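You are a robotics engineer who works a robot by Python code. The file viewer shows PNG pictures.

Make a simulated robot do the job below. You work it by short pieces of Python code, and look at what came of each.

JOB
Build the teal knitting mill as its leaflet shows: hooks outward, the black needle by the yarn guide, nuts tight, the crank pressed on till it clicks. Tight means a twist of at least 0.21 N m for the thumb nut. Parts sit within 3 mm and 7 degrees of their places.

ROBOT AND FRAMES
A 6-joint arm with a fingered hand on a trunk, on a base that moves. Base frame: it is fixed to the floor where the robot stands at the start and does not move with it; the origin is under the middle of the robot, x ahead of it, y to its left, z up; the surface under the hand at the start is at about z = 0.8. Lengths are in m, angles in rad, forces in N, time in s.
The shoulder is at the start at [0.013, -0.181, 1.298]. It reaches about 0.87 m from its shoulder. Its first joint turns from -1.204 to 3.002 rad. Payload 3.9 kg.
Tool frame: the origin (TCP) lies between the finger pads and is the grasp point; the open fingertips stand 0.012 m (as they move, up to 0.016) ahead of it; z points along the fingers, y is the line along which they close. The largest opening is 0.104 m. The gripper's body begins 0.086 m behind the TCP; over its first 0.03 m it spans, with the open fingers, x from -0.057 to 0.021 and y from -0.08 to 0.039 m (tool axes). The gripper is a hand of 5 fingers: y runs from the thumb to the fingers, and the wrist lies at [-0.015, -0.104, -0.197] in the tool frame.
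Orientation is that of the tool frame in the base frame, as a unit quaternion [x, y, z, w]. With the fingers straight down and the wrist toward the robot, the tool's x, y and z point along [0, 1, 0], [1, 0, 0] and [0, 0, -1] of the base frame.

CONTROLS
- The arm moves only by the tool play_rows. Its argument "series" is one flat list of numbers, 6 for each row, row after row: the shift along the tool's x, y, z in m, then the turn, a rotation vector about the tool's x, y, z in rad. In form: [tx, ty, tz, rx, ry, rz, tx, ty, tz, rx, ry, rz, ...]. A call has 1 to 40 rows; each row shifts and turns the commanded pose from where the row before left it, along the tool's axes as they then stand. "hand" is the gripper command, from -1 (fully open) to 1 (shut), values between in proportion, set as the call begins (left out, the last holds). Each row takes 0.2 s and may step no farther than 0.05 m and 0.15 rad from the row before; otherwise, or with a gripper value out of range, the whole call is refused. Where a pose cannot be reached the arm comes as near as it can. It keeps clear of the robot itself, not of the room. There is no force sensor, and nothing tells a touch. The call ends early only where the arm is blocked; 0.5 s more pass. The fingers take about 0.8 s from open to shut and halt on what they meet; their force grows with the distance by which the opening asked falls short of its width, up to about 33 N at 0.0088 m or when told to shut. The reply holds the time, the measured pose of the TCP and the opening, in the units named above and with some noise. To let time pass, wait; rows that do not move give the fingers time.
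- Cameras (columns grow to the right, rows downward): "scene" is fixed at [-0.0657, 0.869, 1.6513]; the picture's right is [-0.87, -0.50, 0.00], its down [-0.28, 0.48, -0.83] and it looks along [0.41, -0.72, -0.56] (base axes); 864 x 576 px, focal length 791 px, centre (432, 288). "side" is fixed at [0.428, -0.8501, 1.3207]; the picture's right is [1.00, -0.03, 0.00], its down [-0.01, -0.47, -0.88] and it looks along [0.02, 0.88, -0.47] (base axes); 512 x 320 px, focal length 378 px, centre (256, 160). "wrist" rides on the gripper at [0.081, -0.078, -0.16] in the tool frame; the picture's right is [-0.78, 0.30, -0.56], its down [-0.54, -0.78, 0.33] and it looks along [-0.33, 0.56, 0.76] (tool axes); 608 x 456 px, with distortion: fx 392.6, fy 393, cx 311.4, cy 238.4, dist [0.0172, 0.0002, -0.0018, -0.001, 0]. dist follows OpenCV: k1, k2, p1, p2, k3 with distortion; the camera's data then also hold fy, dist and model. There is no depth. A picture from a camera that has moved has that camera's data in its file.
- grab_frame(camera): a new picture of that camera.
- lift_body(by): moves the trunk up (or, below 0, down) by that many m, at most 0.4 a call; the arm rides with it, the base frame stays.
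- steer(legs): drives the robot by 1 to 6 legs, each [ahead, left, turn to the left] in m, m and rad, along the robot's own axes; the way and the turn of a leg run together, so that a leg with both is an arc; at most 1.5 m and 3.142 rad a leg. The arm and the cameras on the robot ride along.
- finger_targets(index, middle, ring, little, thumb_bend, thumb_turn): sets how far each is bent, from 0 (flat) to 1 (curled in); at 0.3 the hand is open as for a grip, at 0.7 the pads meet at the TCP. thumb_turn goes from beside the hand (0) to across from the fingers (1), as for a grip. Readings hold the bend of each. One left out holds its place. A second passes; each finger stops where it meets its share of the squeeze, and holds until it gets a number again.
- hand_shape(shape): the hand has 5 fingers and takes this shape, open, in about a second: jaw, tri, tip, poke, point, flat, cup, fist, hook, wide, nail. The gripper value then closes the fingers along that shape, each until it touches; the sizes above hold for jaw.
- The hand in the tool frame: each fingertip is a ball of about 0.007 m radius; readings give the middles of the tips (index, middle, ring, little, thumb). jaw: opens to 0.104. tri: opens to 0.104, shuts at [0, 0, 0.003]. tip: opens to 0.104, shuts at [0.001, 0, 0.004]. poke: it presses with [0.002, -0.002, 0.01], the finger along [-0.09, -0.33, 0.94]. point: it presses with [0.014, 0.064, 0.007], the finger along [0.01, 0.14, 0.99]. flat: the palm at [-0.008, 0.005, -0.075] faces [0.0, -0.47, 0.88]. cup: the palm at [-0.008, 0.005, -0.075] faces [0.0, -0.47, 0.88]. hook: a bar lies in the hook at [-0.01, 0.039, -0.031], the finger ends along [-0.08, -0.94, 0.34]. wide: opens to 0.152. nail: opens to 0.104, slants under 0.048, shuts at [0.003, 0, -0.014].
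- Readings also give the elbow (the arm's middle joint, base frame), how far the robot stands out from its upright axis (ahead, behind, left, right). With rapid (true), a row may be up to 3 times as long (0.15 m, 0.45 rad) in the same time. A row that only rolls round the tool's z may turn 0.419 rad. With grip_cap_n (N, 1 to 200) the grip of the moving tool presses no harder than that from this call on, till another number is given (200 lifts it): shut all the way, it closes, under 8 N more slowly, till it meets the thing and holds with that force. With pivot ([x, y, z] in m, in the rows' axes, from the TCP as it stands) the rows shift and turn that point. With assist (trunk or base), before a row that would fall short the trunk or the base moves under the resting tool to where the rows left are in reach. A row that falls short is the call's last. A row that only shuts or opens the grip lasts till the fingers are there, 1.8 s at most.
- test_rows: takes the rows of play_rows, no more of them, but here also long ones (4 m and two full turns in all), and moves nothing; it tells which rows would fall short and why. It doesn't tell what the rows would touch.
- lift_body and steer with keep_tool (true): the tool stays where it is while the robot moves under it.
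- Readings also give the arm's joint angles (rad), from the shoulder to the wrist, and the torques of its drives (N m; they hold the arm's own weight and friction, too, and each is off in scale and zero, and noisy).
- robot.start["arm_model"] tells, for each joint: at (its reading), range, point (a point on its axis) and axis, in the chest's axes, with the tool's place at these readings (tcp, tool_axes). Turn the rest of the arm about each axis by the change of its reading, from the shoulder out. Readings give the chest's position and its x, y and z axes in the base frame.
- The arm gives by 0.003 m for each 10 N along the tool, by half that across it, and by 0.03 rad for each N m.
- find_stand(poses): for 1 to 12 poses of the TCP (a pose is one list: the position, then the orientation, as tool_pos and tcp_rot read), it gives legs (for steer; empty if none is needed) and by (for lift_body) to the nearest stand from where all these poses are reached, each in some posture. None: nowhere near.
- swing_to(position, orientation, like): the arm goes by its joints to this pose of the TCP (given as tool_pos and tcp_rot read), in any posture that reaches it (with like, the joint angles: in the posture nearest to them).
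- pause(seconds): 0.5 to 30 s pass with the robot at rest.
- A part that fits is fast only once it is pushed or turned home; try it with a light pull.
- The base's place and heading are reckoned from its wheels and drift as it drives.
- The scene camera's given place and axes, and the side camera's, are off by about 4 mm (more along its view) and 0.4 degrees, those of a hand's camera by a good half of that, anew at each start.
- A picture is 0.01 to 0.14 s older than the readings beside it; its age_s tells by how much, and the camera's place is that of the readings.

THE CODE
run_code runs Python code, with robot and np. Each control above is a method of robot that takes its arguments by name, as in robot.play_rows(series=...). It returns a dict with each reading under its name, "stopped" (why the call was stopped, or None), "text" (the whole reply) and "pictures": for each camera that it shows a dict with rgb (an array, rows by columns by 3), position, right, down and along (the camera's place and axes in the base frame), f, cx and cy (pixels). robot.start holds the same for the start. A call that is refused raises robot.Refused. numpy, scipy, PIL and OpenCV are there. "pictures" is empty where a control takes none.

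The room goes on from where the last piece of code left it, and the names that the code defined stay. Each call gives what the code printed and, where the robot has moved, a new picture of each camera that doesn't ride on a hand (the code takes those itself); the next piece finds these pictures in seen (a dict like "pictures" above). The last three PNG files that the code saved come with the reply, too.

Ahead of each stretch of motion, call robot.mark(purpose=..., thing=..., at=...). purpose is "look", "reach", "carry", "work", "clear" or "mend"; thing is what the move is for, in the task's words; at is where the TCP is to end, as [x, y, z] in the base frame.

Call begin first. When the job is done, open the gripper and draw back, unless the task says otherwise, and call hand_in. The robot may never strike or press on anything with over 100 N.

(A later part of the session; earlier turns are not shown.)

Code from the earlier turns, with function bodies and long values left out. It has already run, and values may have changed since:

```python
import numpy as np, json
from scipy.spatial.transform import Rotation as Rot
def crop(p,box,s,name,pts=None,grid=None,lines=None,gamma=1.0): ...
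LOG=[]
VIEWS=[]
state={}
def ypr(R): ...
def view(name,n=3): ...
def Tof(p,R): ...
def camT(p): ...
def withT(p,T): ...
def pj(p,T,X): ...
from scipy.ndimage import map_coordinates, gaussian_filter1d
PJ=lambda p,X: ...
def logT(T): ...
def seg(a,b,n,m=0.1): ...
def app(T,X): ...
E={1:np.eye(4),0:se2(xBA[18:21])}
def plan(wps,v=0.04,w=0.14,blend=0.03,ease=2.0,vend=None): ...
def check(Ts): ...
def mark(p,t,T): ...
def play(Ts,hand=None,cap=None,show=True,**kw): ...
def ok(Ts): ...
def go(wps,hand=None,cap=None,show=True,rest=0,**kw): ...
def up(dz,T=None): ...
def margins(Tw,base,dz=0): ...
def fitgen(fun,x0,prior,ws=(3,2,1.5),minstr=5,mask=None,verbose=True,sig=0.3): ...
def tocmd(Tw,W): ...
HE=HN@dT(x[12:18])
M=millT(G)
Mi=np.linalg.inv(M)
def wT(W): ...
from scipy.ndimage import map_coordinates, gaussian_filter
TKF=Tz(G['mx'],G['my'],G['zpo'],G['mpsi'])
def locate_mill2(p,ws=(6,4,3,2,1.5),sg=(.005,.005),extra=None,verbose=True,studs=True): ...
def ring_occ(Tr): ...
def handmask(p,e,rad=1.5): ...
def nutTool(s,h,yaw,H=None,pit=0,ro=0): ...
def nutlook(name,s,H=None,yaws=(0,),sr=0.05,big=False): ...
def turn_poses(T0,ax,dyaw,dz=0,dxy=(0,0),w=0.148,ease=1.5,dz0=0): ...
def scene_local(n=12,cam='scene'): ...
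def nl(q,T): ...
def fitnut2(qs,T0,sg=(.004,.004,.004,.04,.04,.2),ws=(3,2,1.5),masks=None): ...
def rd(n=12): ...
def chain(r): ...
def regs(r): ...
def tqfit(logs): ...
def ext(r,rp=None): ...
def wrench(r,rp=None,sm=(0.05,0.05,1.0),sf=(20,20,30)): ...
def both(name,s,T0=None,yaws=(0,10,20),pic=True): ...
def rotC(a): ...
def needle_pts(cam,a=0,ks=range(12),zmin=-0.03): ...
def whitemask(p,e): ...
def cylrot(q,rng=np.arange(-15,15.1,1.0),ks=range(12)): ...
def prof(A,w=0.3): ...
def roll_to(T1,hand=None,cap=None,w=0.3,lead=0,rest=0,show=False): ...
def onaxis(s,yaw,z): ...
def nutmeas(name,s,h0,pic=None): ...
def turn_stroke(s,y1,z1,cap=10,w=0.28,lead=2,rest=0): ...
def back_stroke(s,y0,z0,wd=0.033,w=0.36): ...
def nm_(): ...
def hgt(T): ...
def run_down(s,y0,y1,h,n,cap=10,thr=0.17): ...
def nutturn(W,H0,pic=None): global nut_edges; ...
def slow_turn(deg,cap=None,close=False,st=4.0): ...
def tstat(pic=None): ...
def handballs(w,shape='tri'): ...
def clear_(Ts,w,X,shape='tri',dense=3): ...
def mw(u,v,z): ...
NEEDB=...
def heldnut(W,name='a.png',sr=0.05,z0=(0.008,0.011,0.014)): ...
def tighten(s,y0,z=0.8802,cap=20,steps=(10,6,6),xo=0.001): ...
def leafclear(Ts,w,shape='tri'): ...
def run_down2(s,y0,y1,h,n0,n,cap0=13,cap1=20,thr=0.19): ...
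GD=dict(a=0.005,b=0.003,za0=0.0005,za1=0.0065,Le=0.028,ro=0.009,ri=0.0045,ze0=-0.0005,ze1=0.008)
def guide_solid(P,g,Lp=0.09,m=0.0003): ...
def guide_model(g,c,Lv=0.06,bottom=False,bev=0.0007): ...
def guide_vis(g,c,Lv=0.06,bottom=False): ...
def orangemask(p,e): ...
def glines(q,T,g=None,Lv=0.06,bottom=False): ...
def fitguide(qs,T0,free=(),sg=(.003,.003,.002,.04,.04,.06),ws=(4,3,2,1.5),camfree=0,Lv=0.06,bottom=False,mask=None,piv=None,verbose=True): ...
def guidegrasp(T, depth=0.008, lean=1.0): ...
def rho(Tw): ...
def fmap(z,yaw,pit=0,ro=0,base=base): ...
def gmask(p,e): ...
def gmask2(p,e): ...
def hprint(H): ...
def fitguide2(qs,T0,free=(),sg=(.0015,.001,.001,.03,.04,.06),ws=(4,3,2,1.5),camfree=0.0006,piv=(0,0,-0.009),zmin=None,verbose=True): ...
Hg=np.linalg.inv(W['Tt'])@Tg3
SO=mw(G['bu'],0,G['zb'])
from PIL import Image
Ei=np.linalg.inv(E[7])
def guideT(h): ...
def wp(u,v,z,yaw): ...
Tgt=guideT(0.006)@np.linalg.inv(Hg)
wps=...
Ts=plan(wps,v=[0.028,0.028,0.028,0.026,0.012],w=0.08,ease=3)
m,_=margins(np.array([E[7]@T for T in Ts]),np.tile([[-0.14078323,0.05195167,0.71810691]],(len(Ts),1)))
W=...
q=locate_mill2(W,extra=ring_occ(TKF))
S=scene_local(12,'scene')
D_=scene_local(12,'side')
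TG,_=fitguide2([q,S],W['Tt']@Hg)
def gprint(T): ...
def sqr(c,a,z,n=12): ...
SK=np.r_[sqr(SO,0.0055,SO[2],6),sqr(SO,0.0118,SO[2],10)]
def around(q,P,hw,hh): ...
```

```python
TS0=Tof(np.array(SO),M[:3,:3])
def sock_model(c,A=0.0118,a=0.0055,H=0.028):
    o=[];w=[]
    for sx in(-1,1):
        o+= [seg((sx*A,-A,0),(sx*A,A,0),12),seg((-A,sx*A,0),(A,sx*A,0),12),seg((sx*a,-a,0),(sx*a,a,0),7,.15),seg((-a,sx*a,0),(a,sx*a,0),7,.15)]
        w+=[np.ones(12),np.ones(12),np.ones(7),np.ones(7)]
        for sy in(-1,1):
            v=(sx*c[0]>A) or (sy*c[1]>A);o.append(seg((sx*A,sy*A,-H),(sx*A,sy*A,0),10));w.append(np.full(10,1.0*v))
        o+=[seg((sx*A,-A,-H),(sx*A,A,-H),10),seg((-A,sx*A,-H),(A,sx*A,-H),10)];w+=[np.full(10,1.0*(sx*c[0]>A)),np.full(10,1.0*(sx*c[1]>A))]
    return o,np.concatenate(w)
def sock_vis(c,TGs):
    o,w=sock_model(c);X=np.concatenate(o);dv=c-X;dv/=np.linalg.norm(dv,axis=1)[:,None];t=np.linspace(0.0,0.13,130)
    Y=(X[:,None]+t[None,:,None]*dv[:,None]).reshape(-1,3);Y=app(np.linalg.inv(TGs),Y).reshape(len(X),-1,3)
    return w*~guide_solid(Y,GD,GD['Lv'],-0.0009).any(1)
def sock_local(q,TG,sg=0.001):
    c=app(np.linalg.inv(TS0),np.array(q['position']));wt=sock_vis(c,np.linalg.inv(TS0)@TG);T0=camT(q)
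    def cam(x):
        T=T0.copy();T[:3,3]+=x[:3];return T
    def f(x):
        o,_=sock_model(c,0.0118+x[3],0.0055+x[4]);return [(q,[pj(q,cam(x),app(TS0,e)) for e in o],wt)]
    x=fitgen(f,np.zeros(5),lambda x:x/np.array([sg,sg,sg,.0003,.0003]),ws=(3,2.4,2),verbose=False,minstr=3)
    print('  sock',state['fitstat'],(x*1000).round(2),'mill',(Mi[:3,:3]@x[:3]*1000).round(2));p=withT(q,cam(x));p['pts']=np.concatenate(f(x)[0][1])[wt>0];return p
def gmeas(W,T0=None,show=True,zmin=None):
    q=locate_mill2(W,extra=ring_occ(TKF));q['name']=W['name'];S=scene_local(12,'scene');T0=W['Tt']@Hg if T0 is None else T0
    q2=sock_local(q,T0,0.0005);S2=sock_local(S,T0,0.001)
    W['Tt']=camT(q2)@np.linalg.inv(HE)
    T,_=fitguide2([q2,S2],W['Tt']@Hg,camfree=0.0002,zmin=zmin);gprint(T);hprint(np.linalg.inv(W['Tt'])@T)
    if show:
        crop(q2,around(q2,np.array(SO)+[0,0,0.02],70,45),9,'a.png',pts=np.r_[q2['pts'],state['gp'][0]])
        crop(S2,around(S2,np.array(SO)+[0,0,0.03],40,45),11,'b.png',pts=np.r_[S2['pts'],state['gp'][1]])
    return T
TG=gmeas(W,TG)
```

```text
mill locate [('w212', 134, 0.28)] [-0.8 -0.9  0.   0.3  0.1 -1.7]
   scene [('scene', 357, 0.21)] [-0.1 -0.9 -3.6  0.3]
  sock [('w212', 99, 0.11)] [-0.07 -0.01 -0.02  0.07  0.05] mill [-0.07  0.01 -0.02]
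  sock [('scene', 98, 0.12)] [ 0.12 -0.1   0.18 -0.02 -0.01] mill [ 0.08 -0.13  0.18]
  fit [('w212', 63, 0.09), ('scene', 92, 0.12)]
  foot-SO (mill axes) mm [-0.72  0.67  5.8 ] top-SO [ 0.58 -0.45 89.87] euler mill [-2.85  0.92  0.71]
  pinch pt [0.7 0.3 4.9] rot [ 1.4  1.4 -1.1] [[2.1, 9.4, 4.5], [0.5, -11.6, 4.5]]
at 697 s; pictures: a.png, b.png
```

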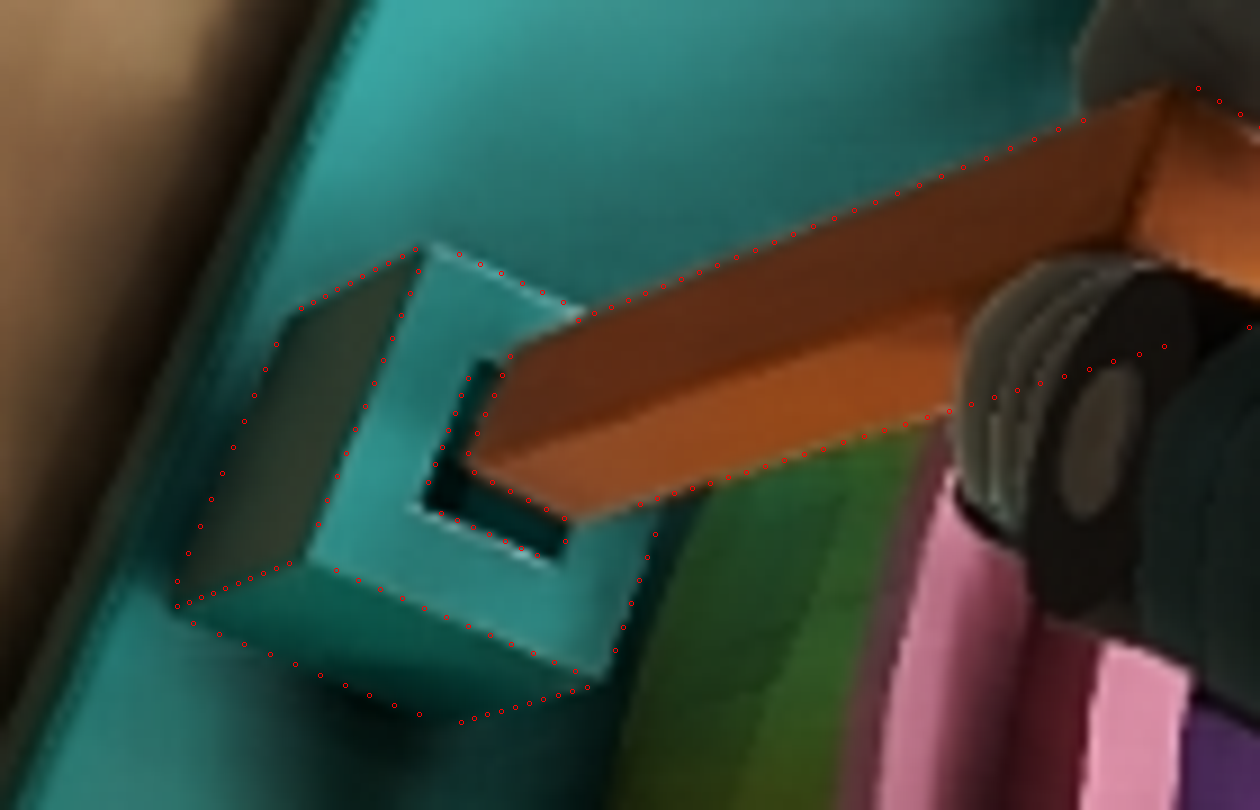

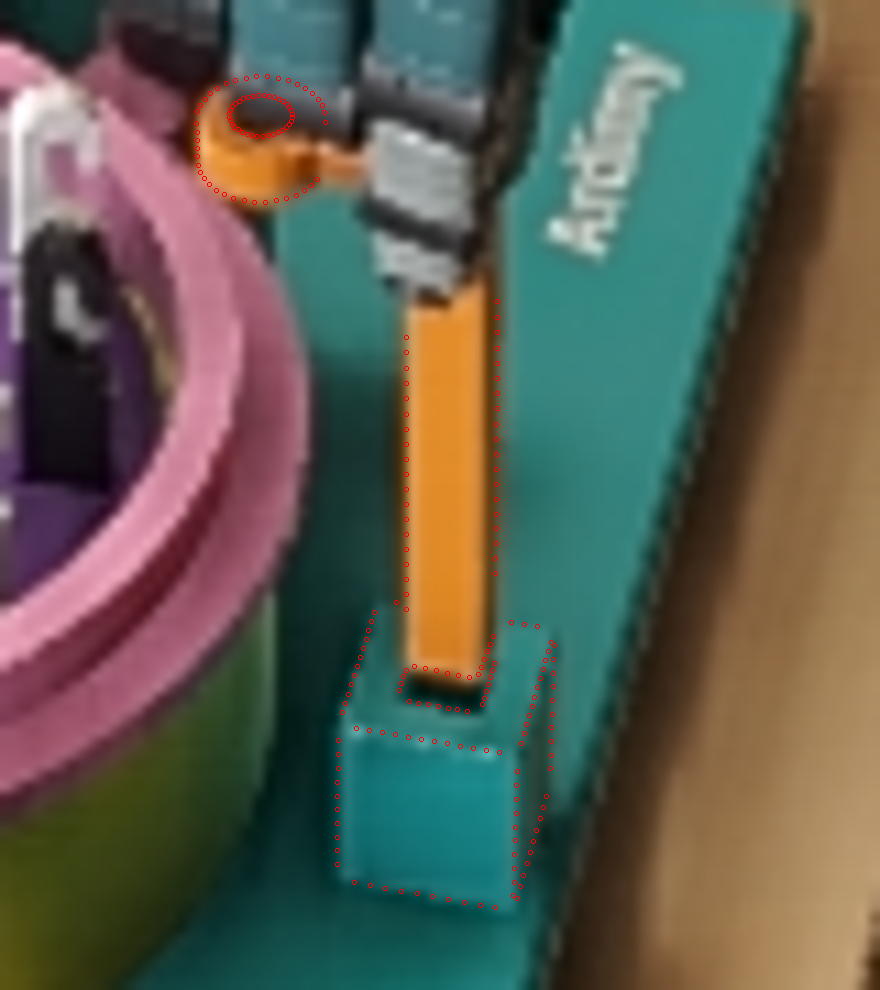

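```python
Hg=np.linalg.inv(W['Tt'])@TG
Tt=guideT(0.002)@np.linalg.inv(Hg);Tc=tocmd(Tt,W)
print((logT(np.linalg.inv(state['cmd'])@Tc)*[1000,1000,1000,57.3,57.3,57.3]).round(2))
mark('carry','yarn guide',Tc)
r=go([Tc],v=0.002,w=0.03,ease=1.5,rest=1)
W=view(nm_(),6);TG=gmeas(W)
```

```text
[ 0.59  0.24  3.79  0.64 -0.86 -2.9 ]
t 698.0 stop None p [0.3098 0.144  0.9239] ypr [104.72  -1.34  -1.21] w 0.0017 q [0.075, 0.515, 0.0, 2.114, 1.058, -1.587, -0.691]
  err(tool axes) mm [ 0.7 -0.6  0.5] deg [-0.16  0.22 -0.08]
  mill locate [('w213', 120, 0.33)] [-1.2 -0.6 -0.   0.2 -0.   0.1]
   scene [('scene', 355, 0.21)] [-0.2 -0.7 -2.6  0.2]
  sock [('w213', 96, 0.12)] [-0.12 -0.03 -0.05  0.07  0.05] mill [-0.12  0.01 -0.05]
  sock [('scene', 84, 0.11)] [ 0.07 -0.12  0.12  0.   -0.06] mill [ 0.04 -0.13  0.12]
  fit [('w213', 61, 0.09), ('scene', 107, 0.14)]
  foot-SO (mill axes) mm [-0.   -0.15  1.3 ] top-SO [-0.08 -0.39 85.39] euler mill [-0.32 -0.05  0.17]
  pinch pt [0.9 0.2 4.8] rot [ 1.2  1.2 -0.9] [[2.1, 9.4, 4.5], [0.5, -11.6, 4.5]]
at 698 s; pictures: scene, side, a.png, b.png
```

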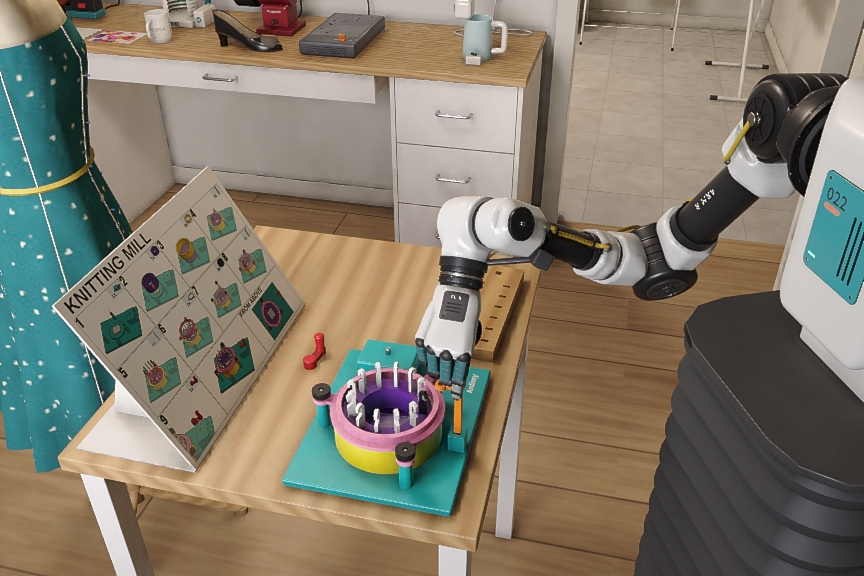

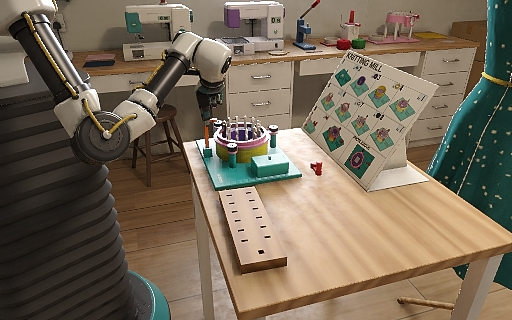

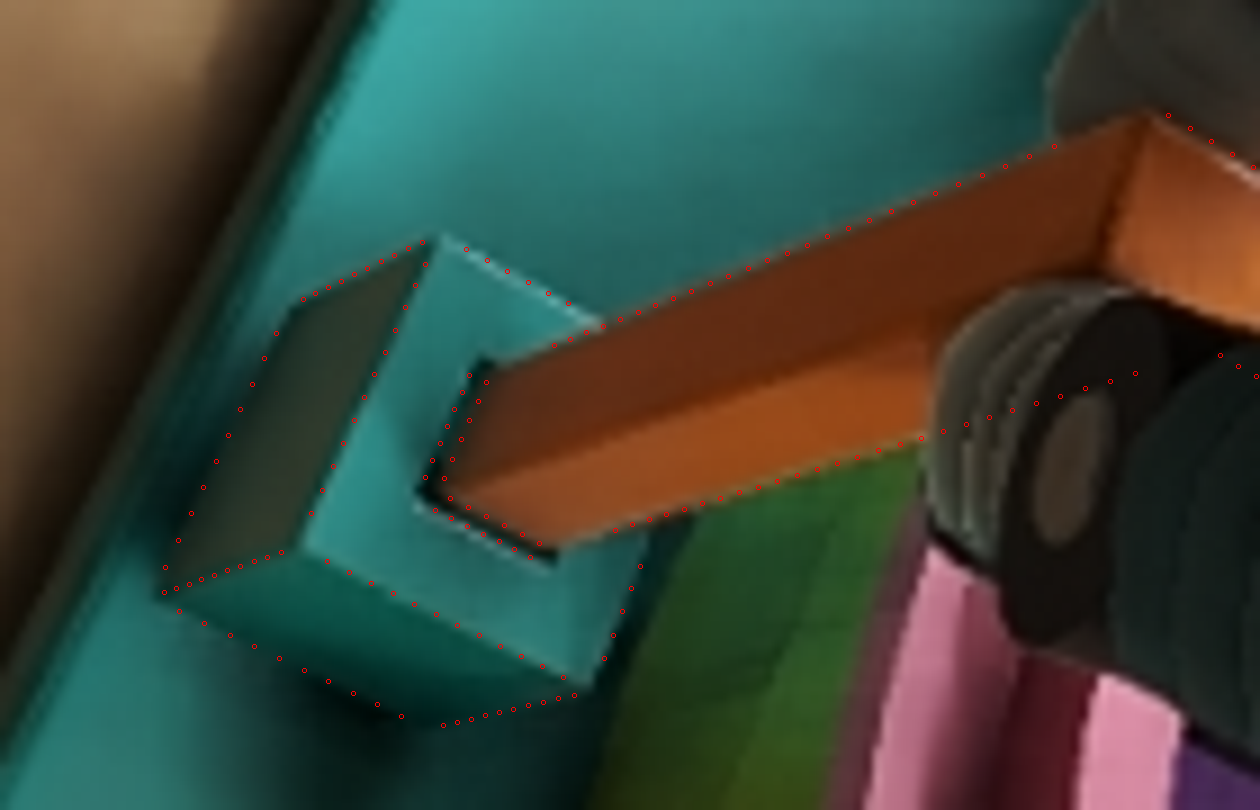

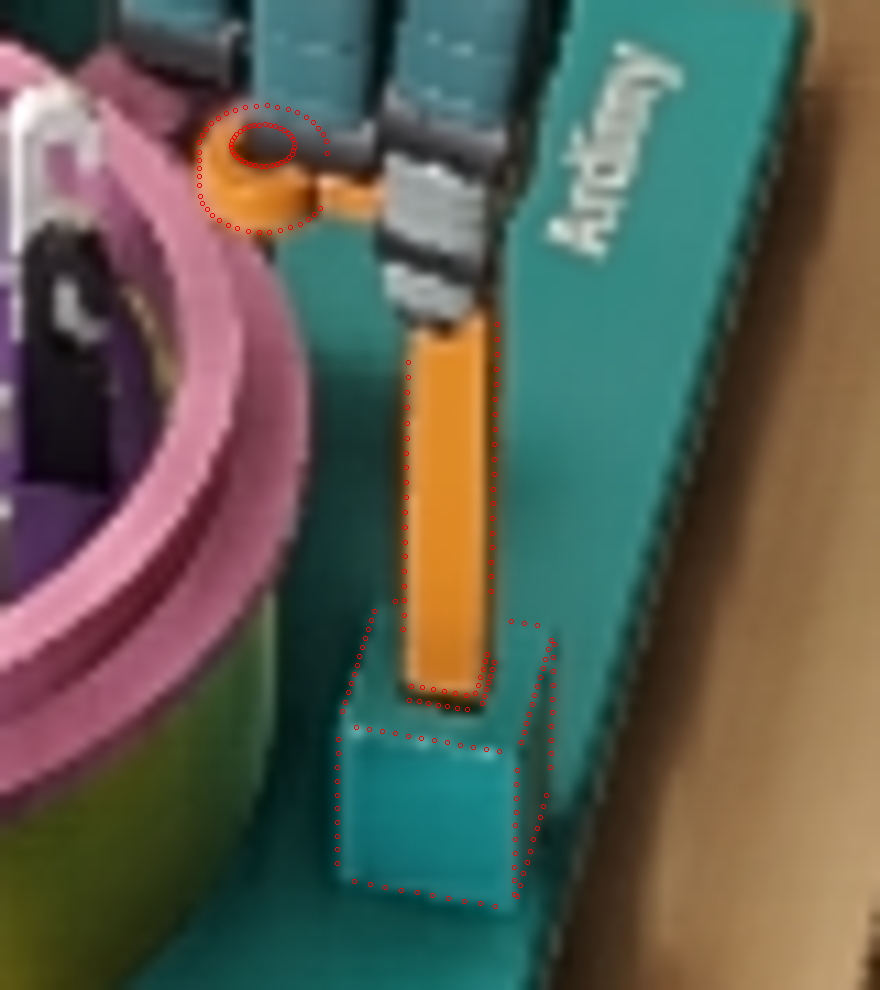

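```python
Hg=np.linalg.inv(W['Tt'])@TG
print('wrench',wrench(LOG[-1])[0].round(2))
Tc=up(-0.007);mark('carry','yarn guide',Tc)
r=go([Tc],v=0.0015,ease=1.0)
print('wrench',wrench(LOG[-1])[0].round(2))
W=view(nm_(),6);TG=gmeas(W,zmin=SO[2]+0.002)
```

```text
wrench [-0.26  0.34  0.58  0.   -0.   -0.06]
t 699.4 stop None p [0.3105 0.1442 0.9182] ypr [104.72  -1.34  -1.21] w 0.0017 q [0.07, 0.506, 0.0, 2.1, 1.049, -1.58, -0.707]
  err(tool axes) mm [-0.  -0.5 -0.8] deg [-0.16  0.22 -0.08]
wrench [-0.46 -0.62  1.94 -0.    0.01 -0.02]
  mill locate [('w214', 112, 0.31)] [-0.9 -0.6  0.1  0.2 -0.2 -0. ]
   scene [('scene', 348, 0.21)] [-0.1 -0.8 -3.1  0.1]
  sock [('w214', 91, 0.11)] [-0.13  0.06 -0.01  0.06  0.16] mill [-0.1   0.09 -0.01]
  sock [('scene', 88, 0.13)] [ 0.07 -0.08  0.1  -0.03  0.13] mill [ 0.04 -0.1   0.1 ]
  fit [('w214', 50, 0.08), ('scene', 92, 0.21)]
  foot-SO (mill axes) mm [ 0.71 -0.11 -4.74] top-SO [ 0.07 -0.93 79.34] euler mill [ 0.94 -0.45  0.55]
  pinch pt [ 1.2 -0.1  4.7] rot [ 0.8  0.8 -2.2] [[2.1, 9.4, 4.5], [0.5, -11.6, 4.5]]
at 700 s; pictures: scene, side, a.png, b.png
```

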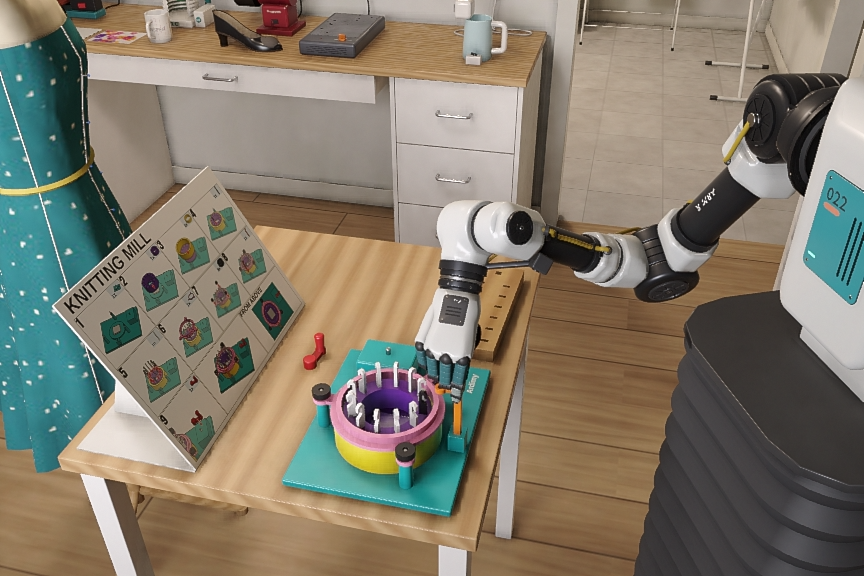

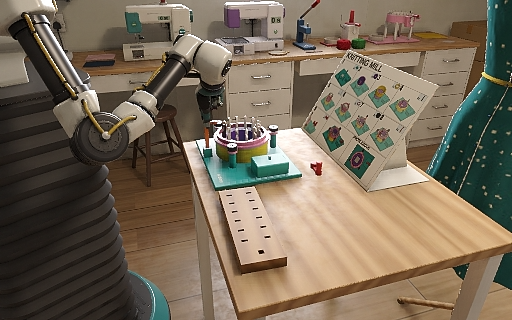

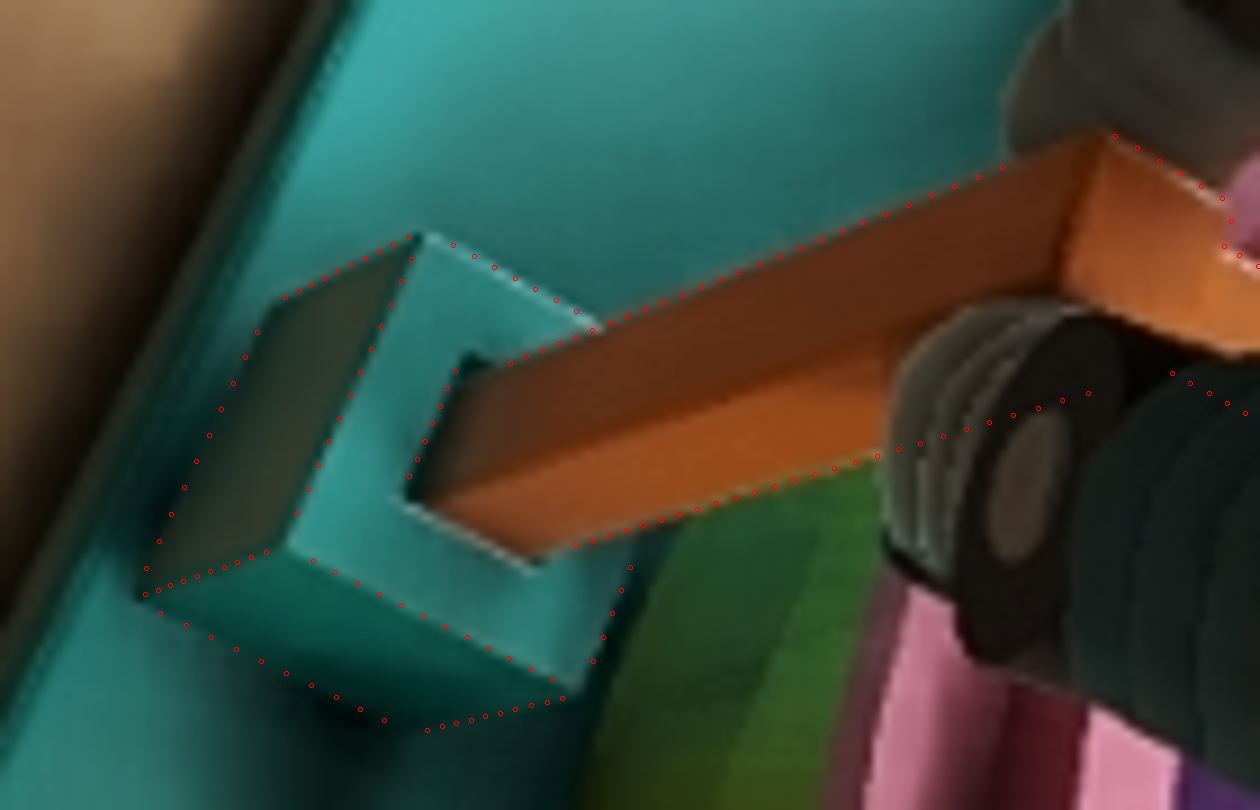

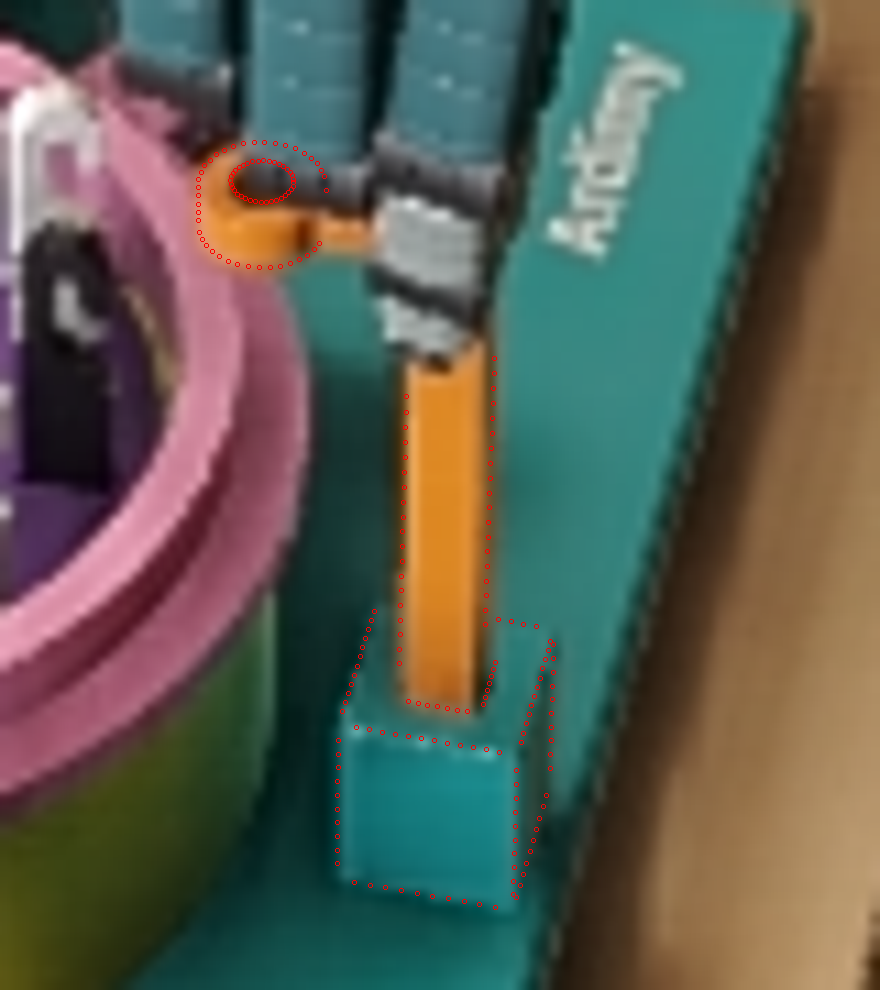

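```python
d=Ei[:3,:3]@M[:3,:3]@np.array([-0.0002,0.0005,0])
Tdeep=up(-0.026);Tdeep[:3,3]+=d
print(clear_([Tdeep],0.002,NEEDB,'tip'))
Tc=up(-0.0165);Tc[:3,3]+=d;mark('carry','yarn guide',Tc)
r=go([Tc],v=0.003,ease=1.0)
print('wrench',wrench(LOG[-1])[0].round(2))
W=view(nm_(),6);TG=gmeas(W,zmin=SO[2]+0.002)
```

```text
(0.0239, 0, [-0.027, 0.005, -0.04, 0.008])
t 701.3 stop None p [0.3104 0.1455 0.9008] ypr [104.72  -1.34  -1.21] w 0.0017 q [0.056, 0.475, 0.0, 2.063, 1.019, -1.564, -0.754]
  err(tool axes) mm [-0.4  0.2  0.2] deg [-0.16  0.22 -0.08]
wrench [-0.59 -0.73  1.8   0.    0.   -0.03]
  mill locate [('w215', 80, 0.22)] [-1.1 -0.7  0.3  0.  -0.1 -0.7]
   scene [('scene', 330, 0.21)] [ 0.  -0.8 -3.5 -0.4]
  sock [('w215', 91, 0.1)] [-0.12 -0.01 -0.04  0.07  0.18] mill [-0.12  0.02 -0.04]
  sock [('scene', 76, 0.11)] [ 0.08  0.13 -0.15  0.   -0.08] mill [ 0.11  0.1  -0.15]
  fit [('w215', 39, 0.11), ('scene', 68, 0.13)]
  foot-SO (mill axes) mm [  0.9    0.44 -22.35] top-SO [ 0.23 -0.31 61.73] euler mill [ 1.53 -0.47  0.5 ]
  pinch pt [ 1.2 -0.1  4.9] rot [ 0.8  0.8 -2.7] [[2.1, 9.4, 4.5], [0.5, -11.6, 4.5]]
at 701 s; pictures: scene, side, a.png, b.png
```

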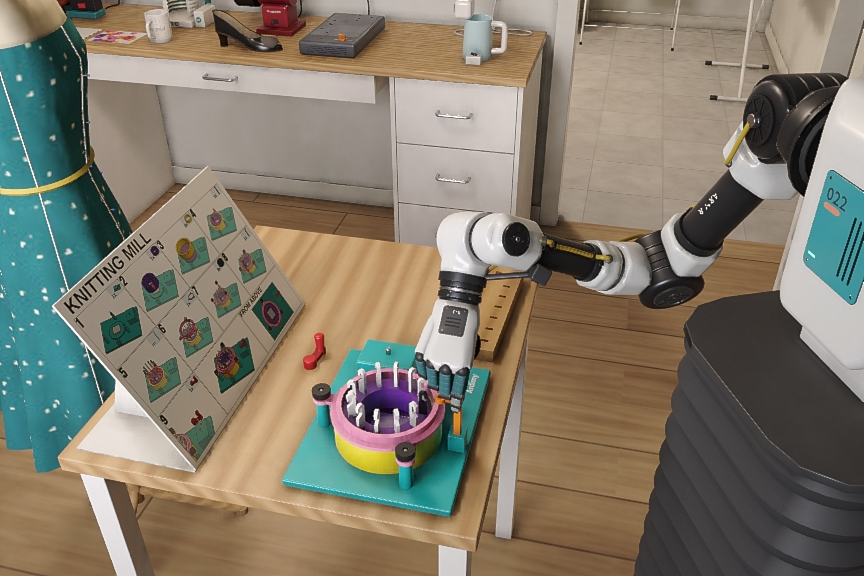

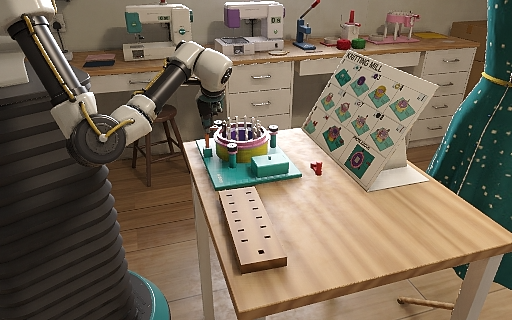

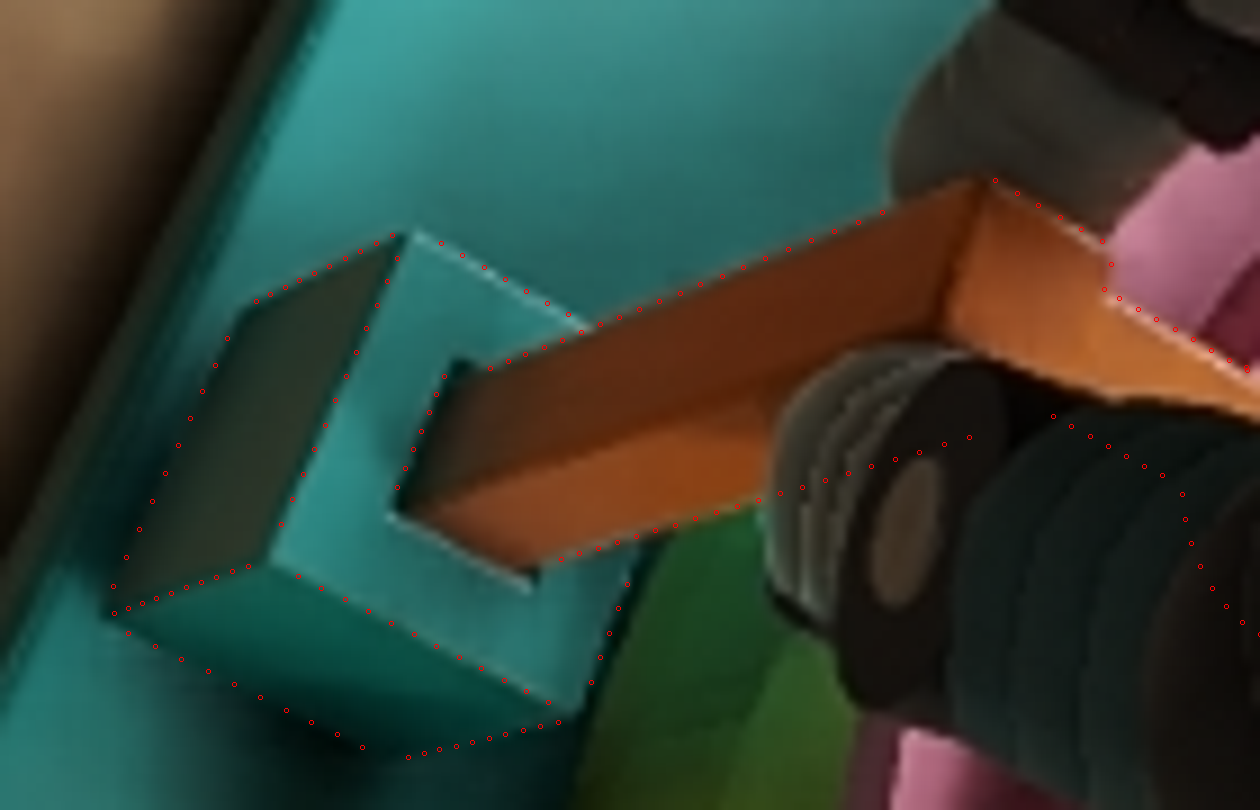

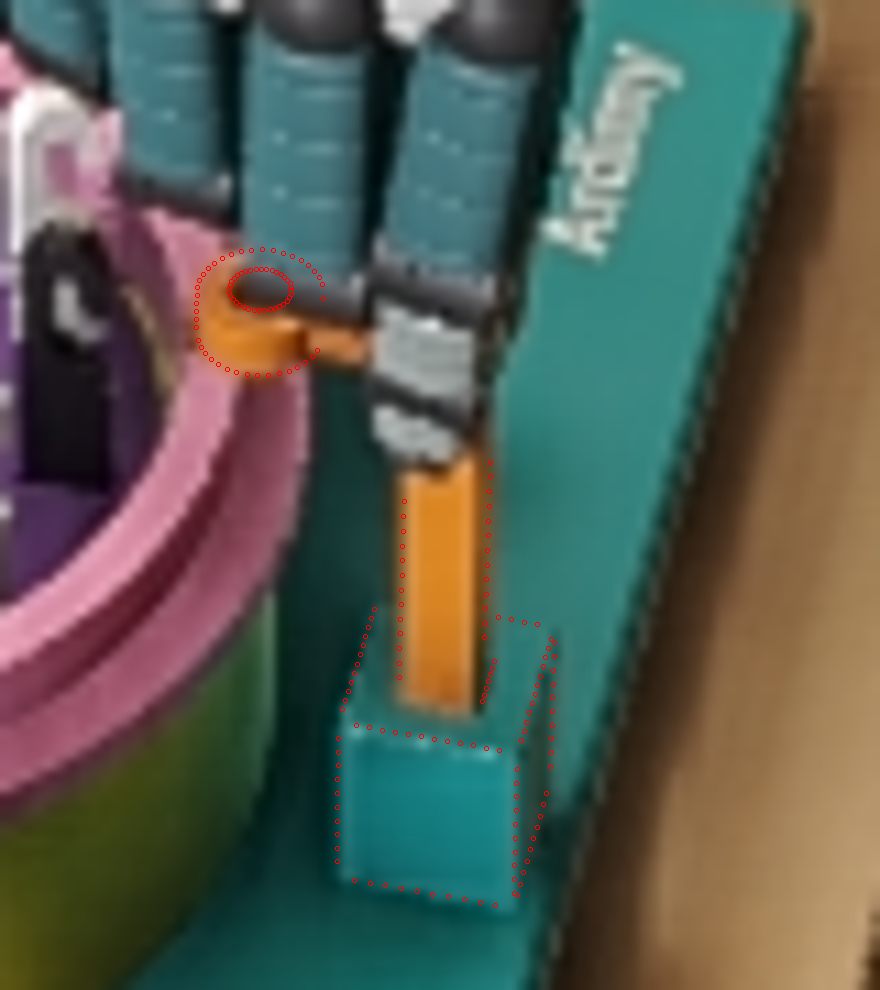

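```python
Tc=up(-0.008);Tc[:3,3]+=Ei[:3,:3]@M[:3,:3]@np.array([-0.0003,0,0]);mark('work','yarn guide',Tc)
r=go([Tc],v=0.0016,ease=1.0)
print('wrench',wrench(LOG[-1])[0].round(2))
W=view(nm_(),6);TG=gmeas(W,zmin=SO[2]+0.002)
```

```text
t 703.0 stop None p [0.3101 0.1464 0.8965] ypr [104.73  -1.53  -1.58] w 0.0026 q [0.052, 0.468, 0.0, 2.056, 1.011, -1.557, -0.766]
  err(tool axes) mm [-0.8  1.3 -3.5] deg [-0.34 -0.15 -0.08]
wrench [-0.06 -0.77  9.02 -0.    0.02 -0.01]
  mill locate [('w216', 81, 0.24)] [-0.3 -1.  -0.2  0.2 -0.5 -1.5]
   scene [('scene', 328, 0.19)] [-0.  -0.8 -3.4 -0.1]
  sock [('w216', 98, 0.13)] [-0.1  -0.01 -0.01  0.03  0.05] mill [-0.1   0.02 -0.01]
  sock [('scene', 81, 0.12)] [ 0.03  0.14 -0.19  0.02 -0.07] mill [ 0.07  0.12 -0.19]
  fit [('w216', 37, 0.07), ('scene', 72, 0.13)]
  foot-SO (mill axes) mm [  0.53   0.31 -24.54] top-SO [-0.13  0.78 59.55] euler mill [ 1.74 -0.44 -0.33]
  pinch pt [0.9 0.4 3.4] rot [ 1.8  1.1 -2.9] [[0.6, 10.6, 4.1], [0.8, -10.7, 2.5]]
at 703 s; pictures: scene, side, a.png, b.png
```

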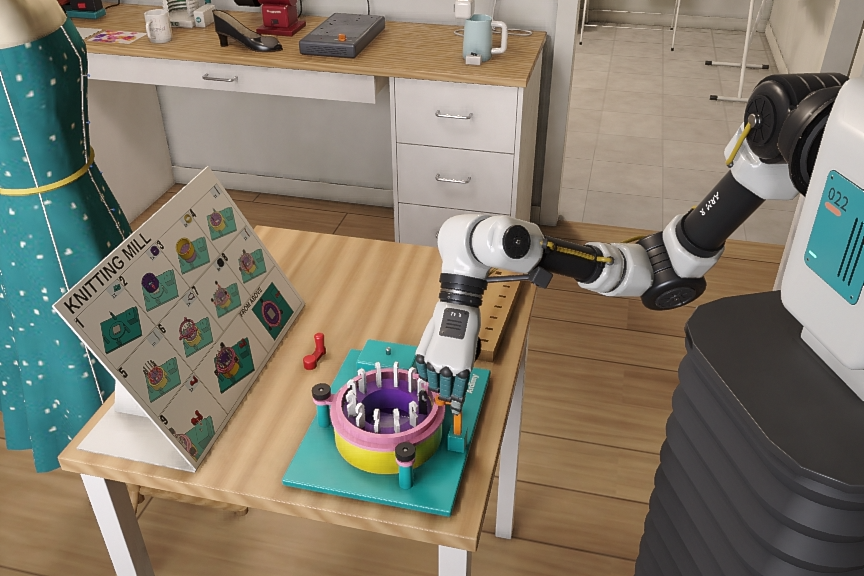

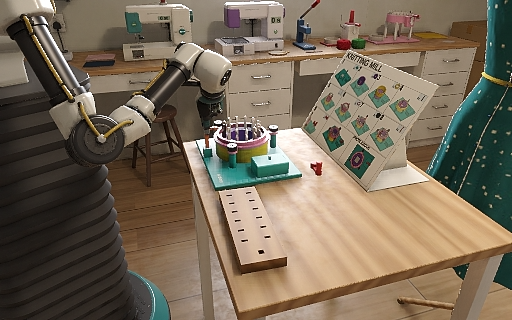

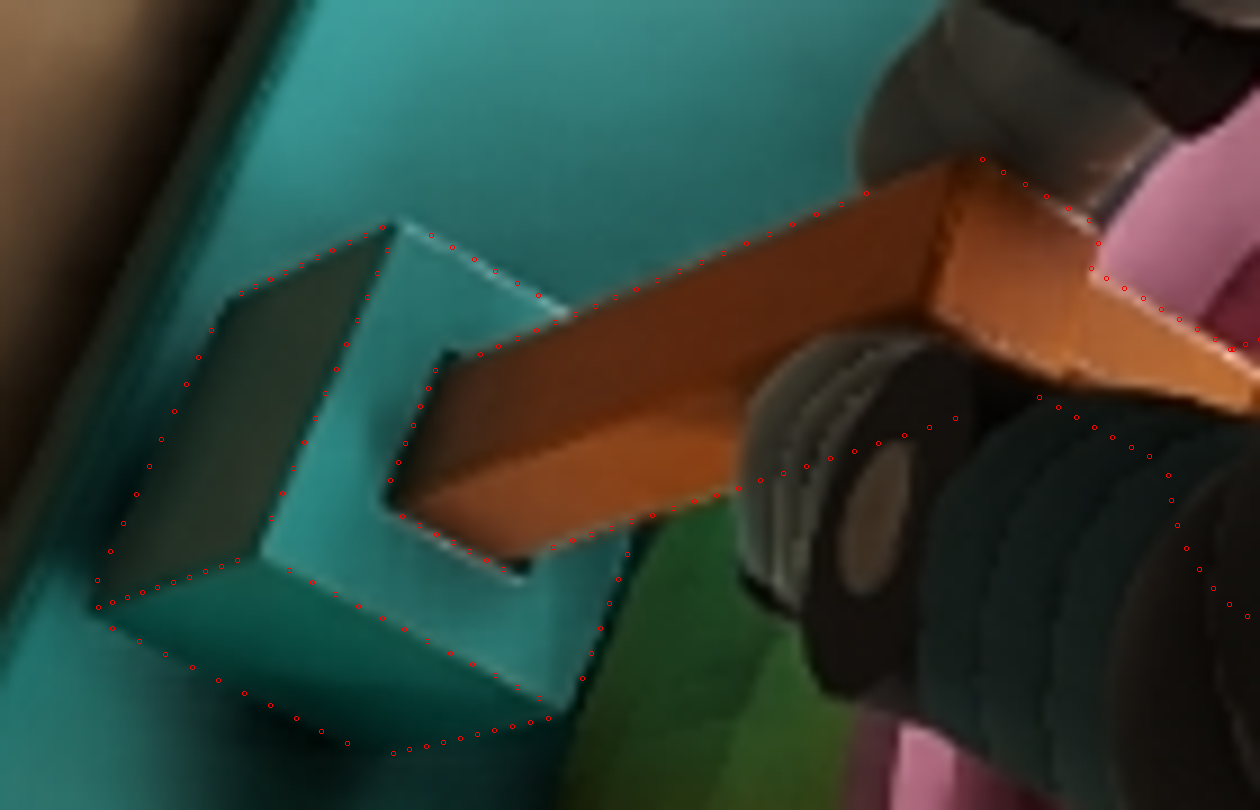

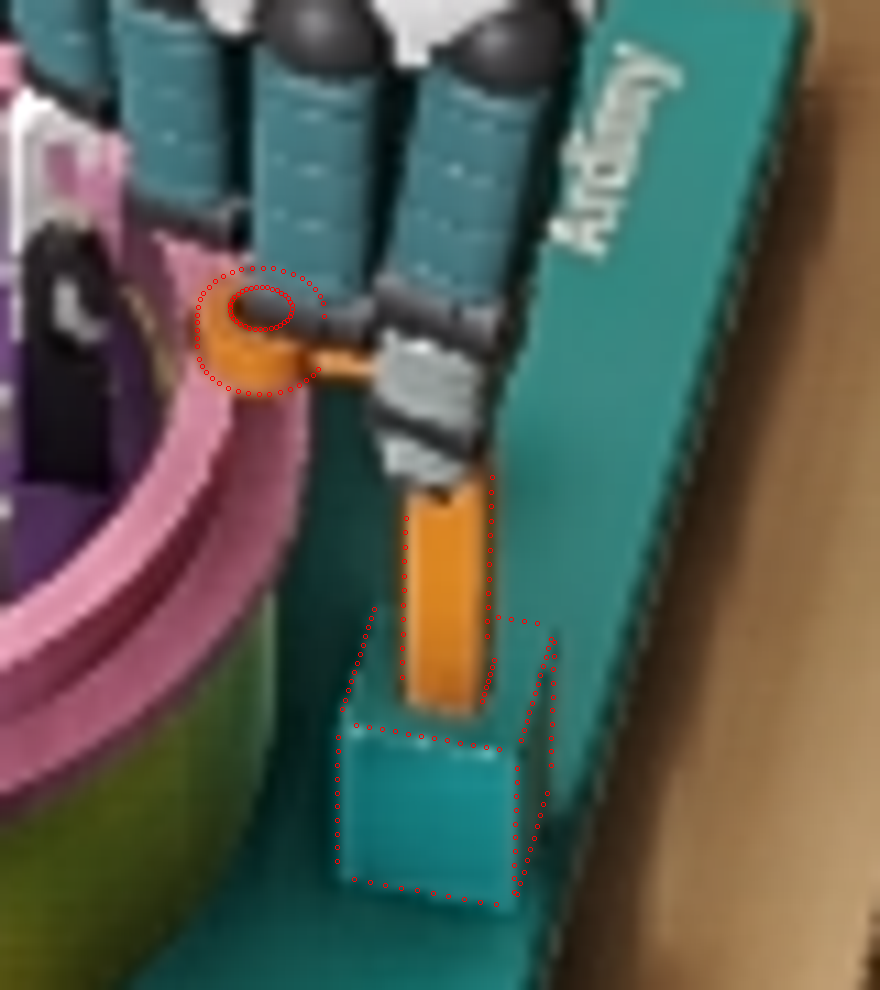

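```python
out=[]
for p in VIEWS:
    try:
        if int(''.join(ch for ch in p['name'] if ch.isdigit()) or 0)>211: continue
        T=wT(p);q=withT(p,T);uv=PJ(q,np.array([SO]))[0];d=T[:3,3]-np.array(SO);ang=np.degrees(np.arctan2(np.abs(Mi[:3,:3]@d)[:2].max(),d[2]))
        if 10<uv[0]<598 and 10<uv[1]<446 and (d@T[:3,2])<0 and handmask(q,uv[None])[0]: out.append((round(ang,1),p['name'],round(np.linalg.norm(d),3),uv.round(),p))
    except Exception as e: pass
out.sort(key=lambda a:a[0]);print([(a[0],a[1],a[2],a[3].tolist()) for a in out[:24]])
ims=[]
for a in out[:12]:
    u,v=a[3].astype(int);im=np.asarray(Image.fromarray(a[4]['rgb'].astype(np.uint8)).crop((u-24,v-24,u+24,v+24)).resize((336,336),Image.BICUBIC)).astype(float)
    ims.append((255*(im/255)**0.55).astype(np.uint8))
Image.fromarray(np.concatenate([np.concatenate(ims[i*4:i*4+4],1) for i in range(3)],0)).save('a.png')
```

```text
[(np.float64(4.6), 'w118', np.float64(0.257), [35.0, 356.0]), (np.float64(4.7), 'w177', np.float64(0.2), [61.0, 438.0]), (np.float64(5.3), 'w120', np.float64(0.208), [34.0, 344.0]), (np.float64(5.4), 'w119', np.float64(0.212), [35.0, 344.0]), (np.float64(8.7), 'w6', np.float64(0.245), [55.0, 435.0]), (np.float64(9.2), 'w159', np.float64(0.205), [48.0, 319.0]), (np.float64(9.2), 'w162', np.float64(0.206), [50.0, 314.0]), (np.float64(9.3), 'w167', np.float64(0.205), [50.0, 313.0]), (np.float64(9.4), 'w169', np.float64(0.203), [49.0, 312.0]), (np.float64(9.5), 'w160', np.float64(0.205), [50.0, 316.0]), (np.float64(9.5), 'w163', np.float64(0.205), [50.0, 312.0]), (np.float64(9.5), 'w166', np.float64(0.205), [50.0, 311.0]), (np.float64(9.5), 'w172', np.float64(0.204), [51.0, 312.0]), (np.float64(9.6), 'w161', np.float64(0.205), [49.0, 312.0]), (np.float64(9.6), 'w168', np.float64(0.203),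 [49.0, 310.0]), (np.float64(9.6), 'w170', np.float64(0.204), [51.0, 311.0]), (np.float64(9.6), 'w173', np.float64(0.204), [48.0, 309.0]), (np.float64(9.6), 'w174', np.float64(0.203), [49.0, 313.0]), (np.float64(9.6), 'w175', np.float64(0.204), [50.0, 312.0]), (np.float64(9.7), 'w164', np.float64(0.204), [50.0, 309.0]), (np.float64(9.7), 'w165', np.float64(0.204), [50.0, 310.0]), (np.float64(9.7), 'w171', np.float64(0.204), [52.0, 309.0]), (np.float64(10.1), 'w156', np.float64(0.244), [49.0, 294.0]), (np.float64(10.6), 'w157', np.float64(0.221), [48.0, 287.0])]
at 703 s; pictures: a.png
```

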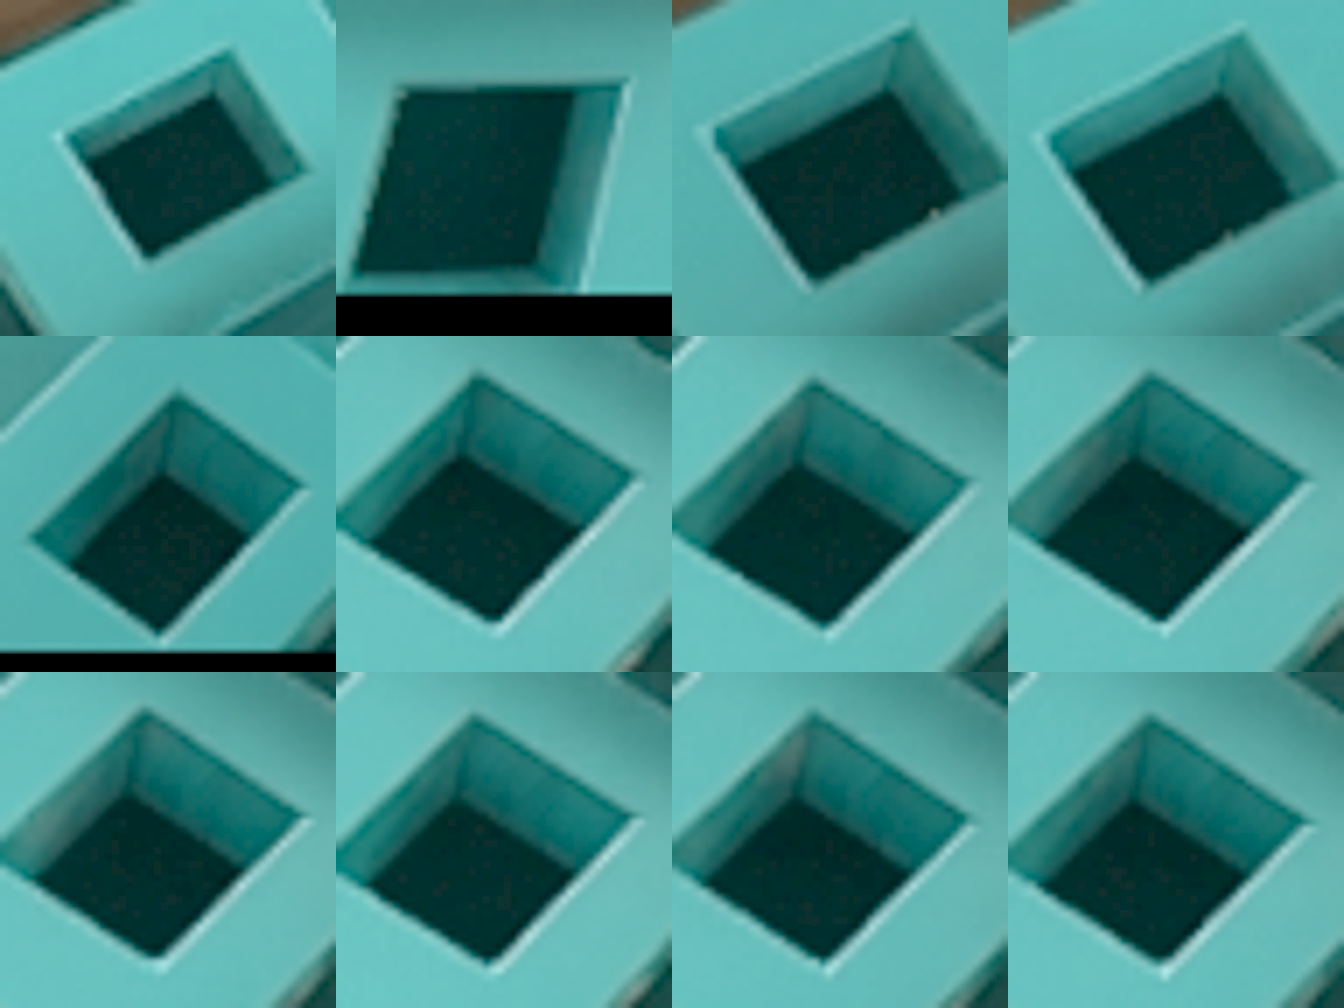

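```python
print([(float(a[0]),a[1]) for a in out[24:60]])
def depthfit(p,D0):
    q=withT(p,wT(p));q['name']=p['name'];T0=camT(q);c=app(np.linalg.inv(TS0),T0[:3,3]);sx,sy=-np.sign(c[0]),-np.sign(c[1])
    def cam(x):
        T=T0.copy();T[:2,3]+=x[:2];return T
    def top(a): return [seg((s*a,-a,0),(s*a,a,0),9,.15) for s in(-1,1)]+[seg((-a,s*a,0),(a,s*a,0),9,.15) for s in(-1,1)]
    f=lambda x:[(q,[pj(q,cam(x),app(TS0,e)) for e in top(0.0055+x[2])],np.ones(36))]
    x=fitgen(f,np.zeros(3),lambda x:x/np.array([.002,.002,.0003]),ws=(3,2,1.5),verbose=False,minstr=3);T=cam(x);a=0.0055+x[2]
    c=app(np.linalg.inv(TS0),T[:3,3]);res=[]
    for ax in(0,1):
        s=(sx,sy)[ax];Ds=np.arange(0.016,0.036,0.0002);g=[]
        for D in Ds:
            P=np.zeros((7,3));P[:,ax]=s*a;P[:,1-ax]=(sy,sx)[ax]*np.linspace(0.0005,0.0042,7);P[:,2]=-D;uv=pj(q,T,app(TS0,P))
            g.append(map_coordinates(q['rgb'].astype(float)[...,1],[uv[:,1],uv[:,0]],order=3).mean())
        g=np.array(g);k=np.gradient(gaussian_filter1d(g,3)).argmin();res.append((round(Ds[k]*1000,1),round(np.degrees(np.arctan2(abs(c[ax]),c[2])),1)))
    return p['name'],round(a*1000,2),res
for a in out[4:50:3]:
    if a[0]<22:print(depthfit(a[4],0.025))
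```

```text
[(11.3, 'w158'), (13.2, 'w35'), (13.3, 'w34'), (14.0, 'w36'), (19.1, 'w27'), (19.5, 'w28'), (20.5, 'w29'), (22.2, 'w30'), (22.2, 'w31'), (31.3, 'w117'), (38.1, 'w185'), (40.6, 'w207'), (41.2, 'w186'), (42.6, 'w187'), (42.7, 'w61'), (42.9, 'w188'), (42.9, 'w189'), (43.0, 'w191'), (43.0, 'w193'), (43.0, 'w195'), (43.1, 'w190'), (43.1, 'w194'), (43.1, 'w196'), (43.2, 'w192'), (43.2, 'w198'), (43.2, 'w201'), (43.3, 'w197'), (43.3, 'w199'), (43.3, 'w200'), (43.3, 'w202'), (43.3, 'w204'), (43.4, 'w62'), (43.4, 'w203'), (44.2, 'w7'), (44.8, 'w63'), (44.9, 'w125')]
('w6', np.float64(5.55), [(np.float64(25.2), np.float64(8.6)), (np.float64(26.4), np.float64(6.2))])
('w167', np.float64(5.6), [(np.float64(25.6), np.float64(9.2)), (np.float64(25.0), np.float64(5.5))])
('w163', np.float64(5.6), [(np.float64(25.6), np.float64(9.4)), (np.float64(25.8), np.float64(5.1))])
('w161', np.float64(5.56), [(np.float64(25.4), np.float64(9.5)), (np.float64(25.6), np.float64(5.4))])
('w173', np.float64(5.61), [(np.float64(25.6), np.float64(9.5)), (np.float64(25.2), np.float64(5.5))])
('w164', np.float64(5.6), [(np.float64(25.4), np.float64(9.6)), (np.float64(25.6), np.float64(5.4))])
('w156', np.float64(5.54), [(np.float64(25.2), np.float64(10.0)), (np.float64(25.2), np.float64(8.6))])
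('w35', np.float64(5.53), [(np.float64(23.6), np.float64(13.2)), (np.float64(24.8), np.float64(2.0))])
('w27', np.float64(5.51), [(np.float64(32.4), np.float64(7.6)), (np.float64(24.0), np.float64(19.1))])
at 703 s; pictures: none, as the robot has not moved
```

View leaf.png

```text
The path leaf.png is not an absolute path, it should start with `/`. Maybe you meant /leaf.png?
```

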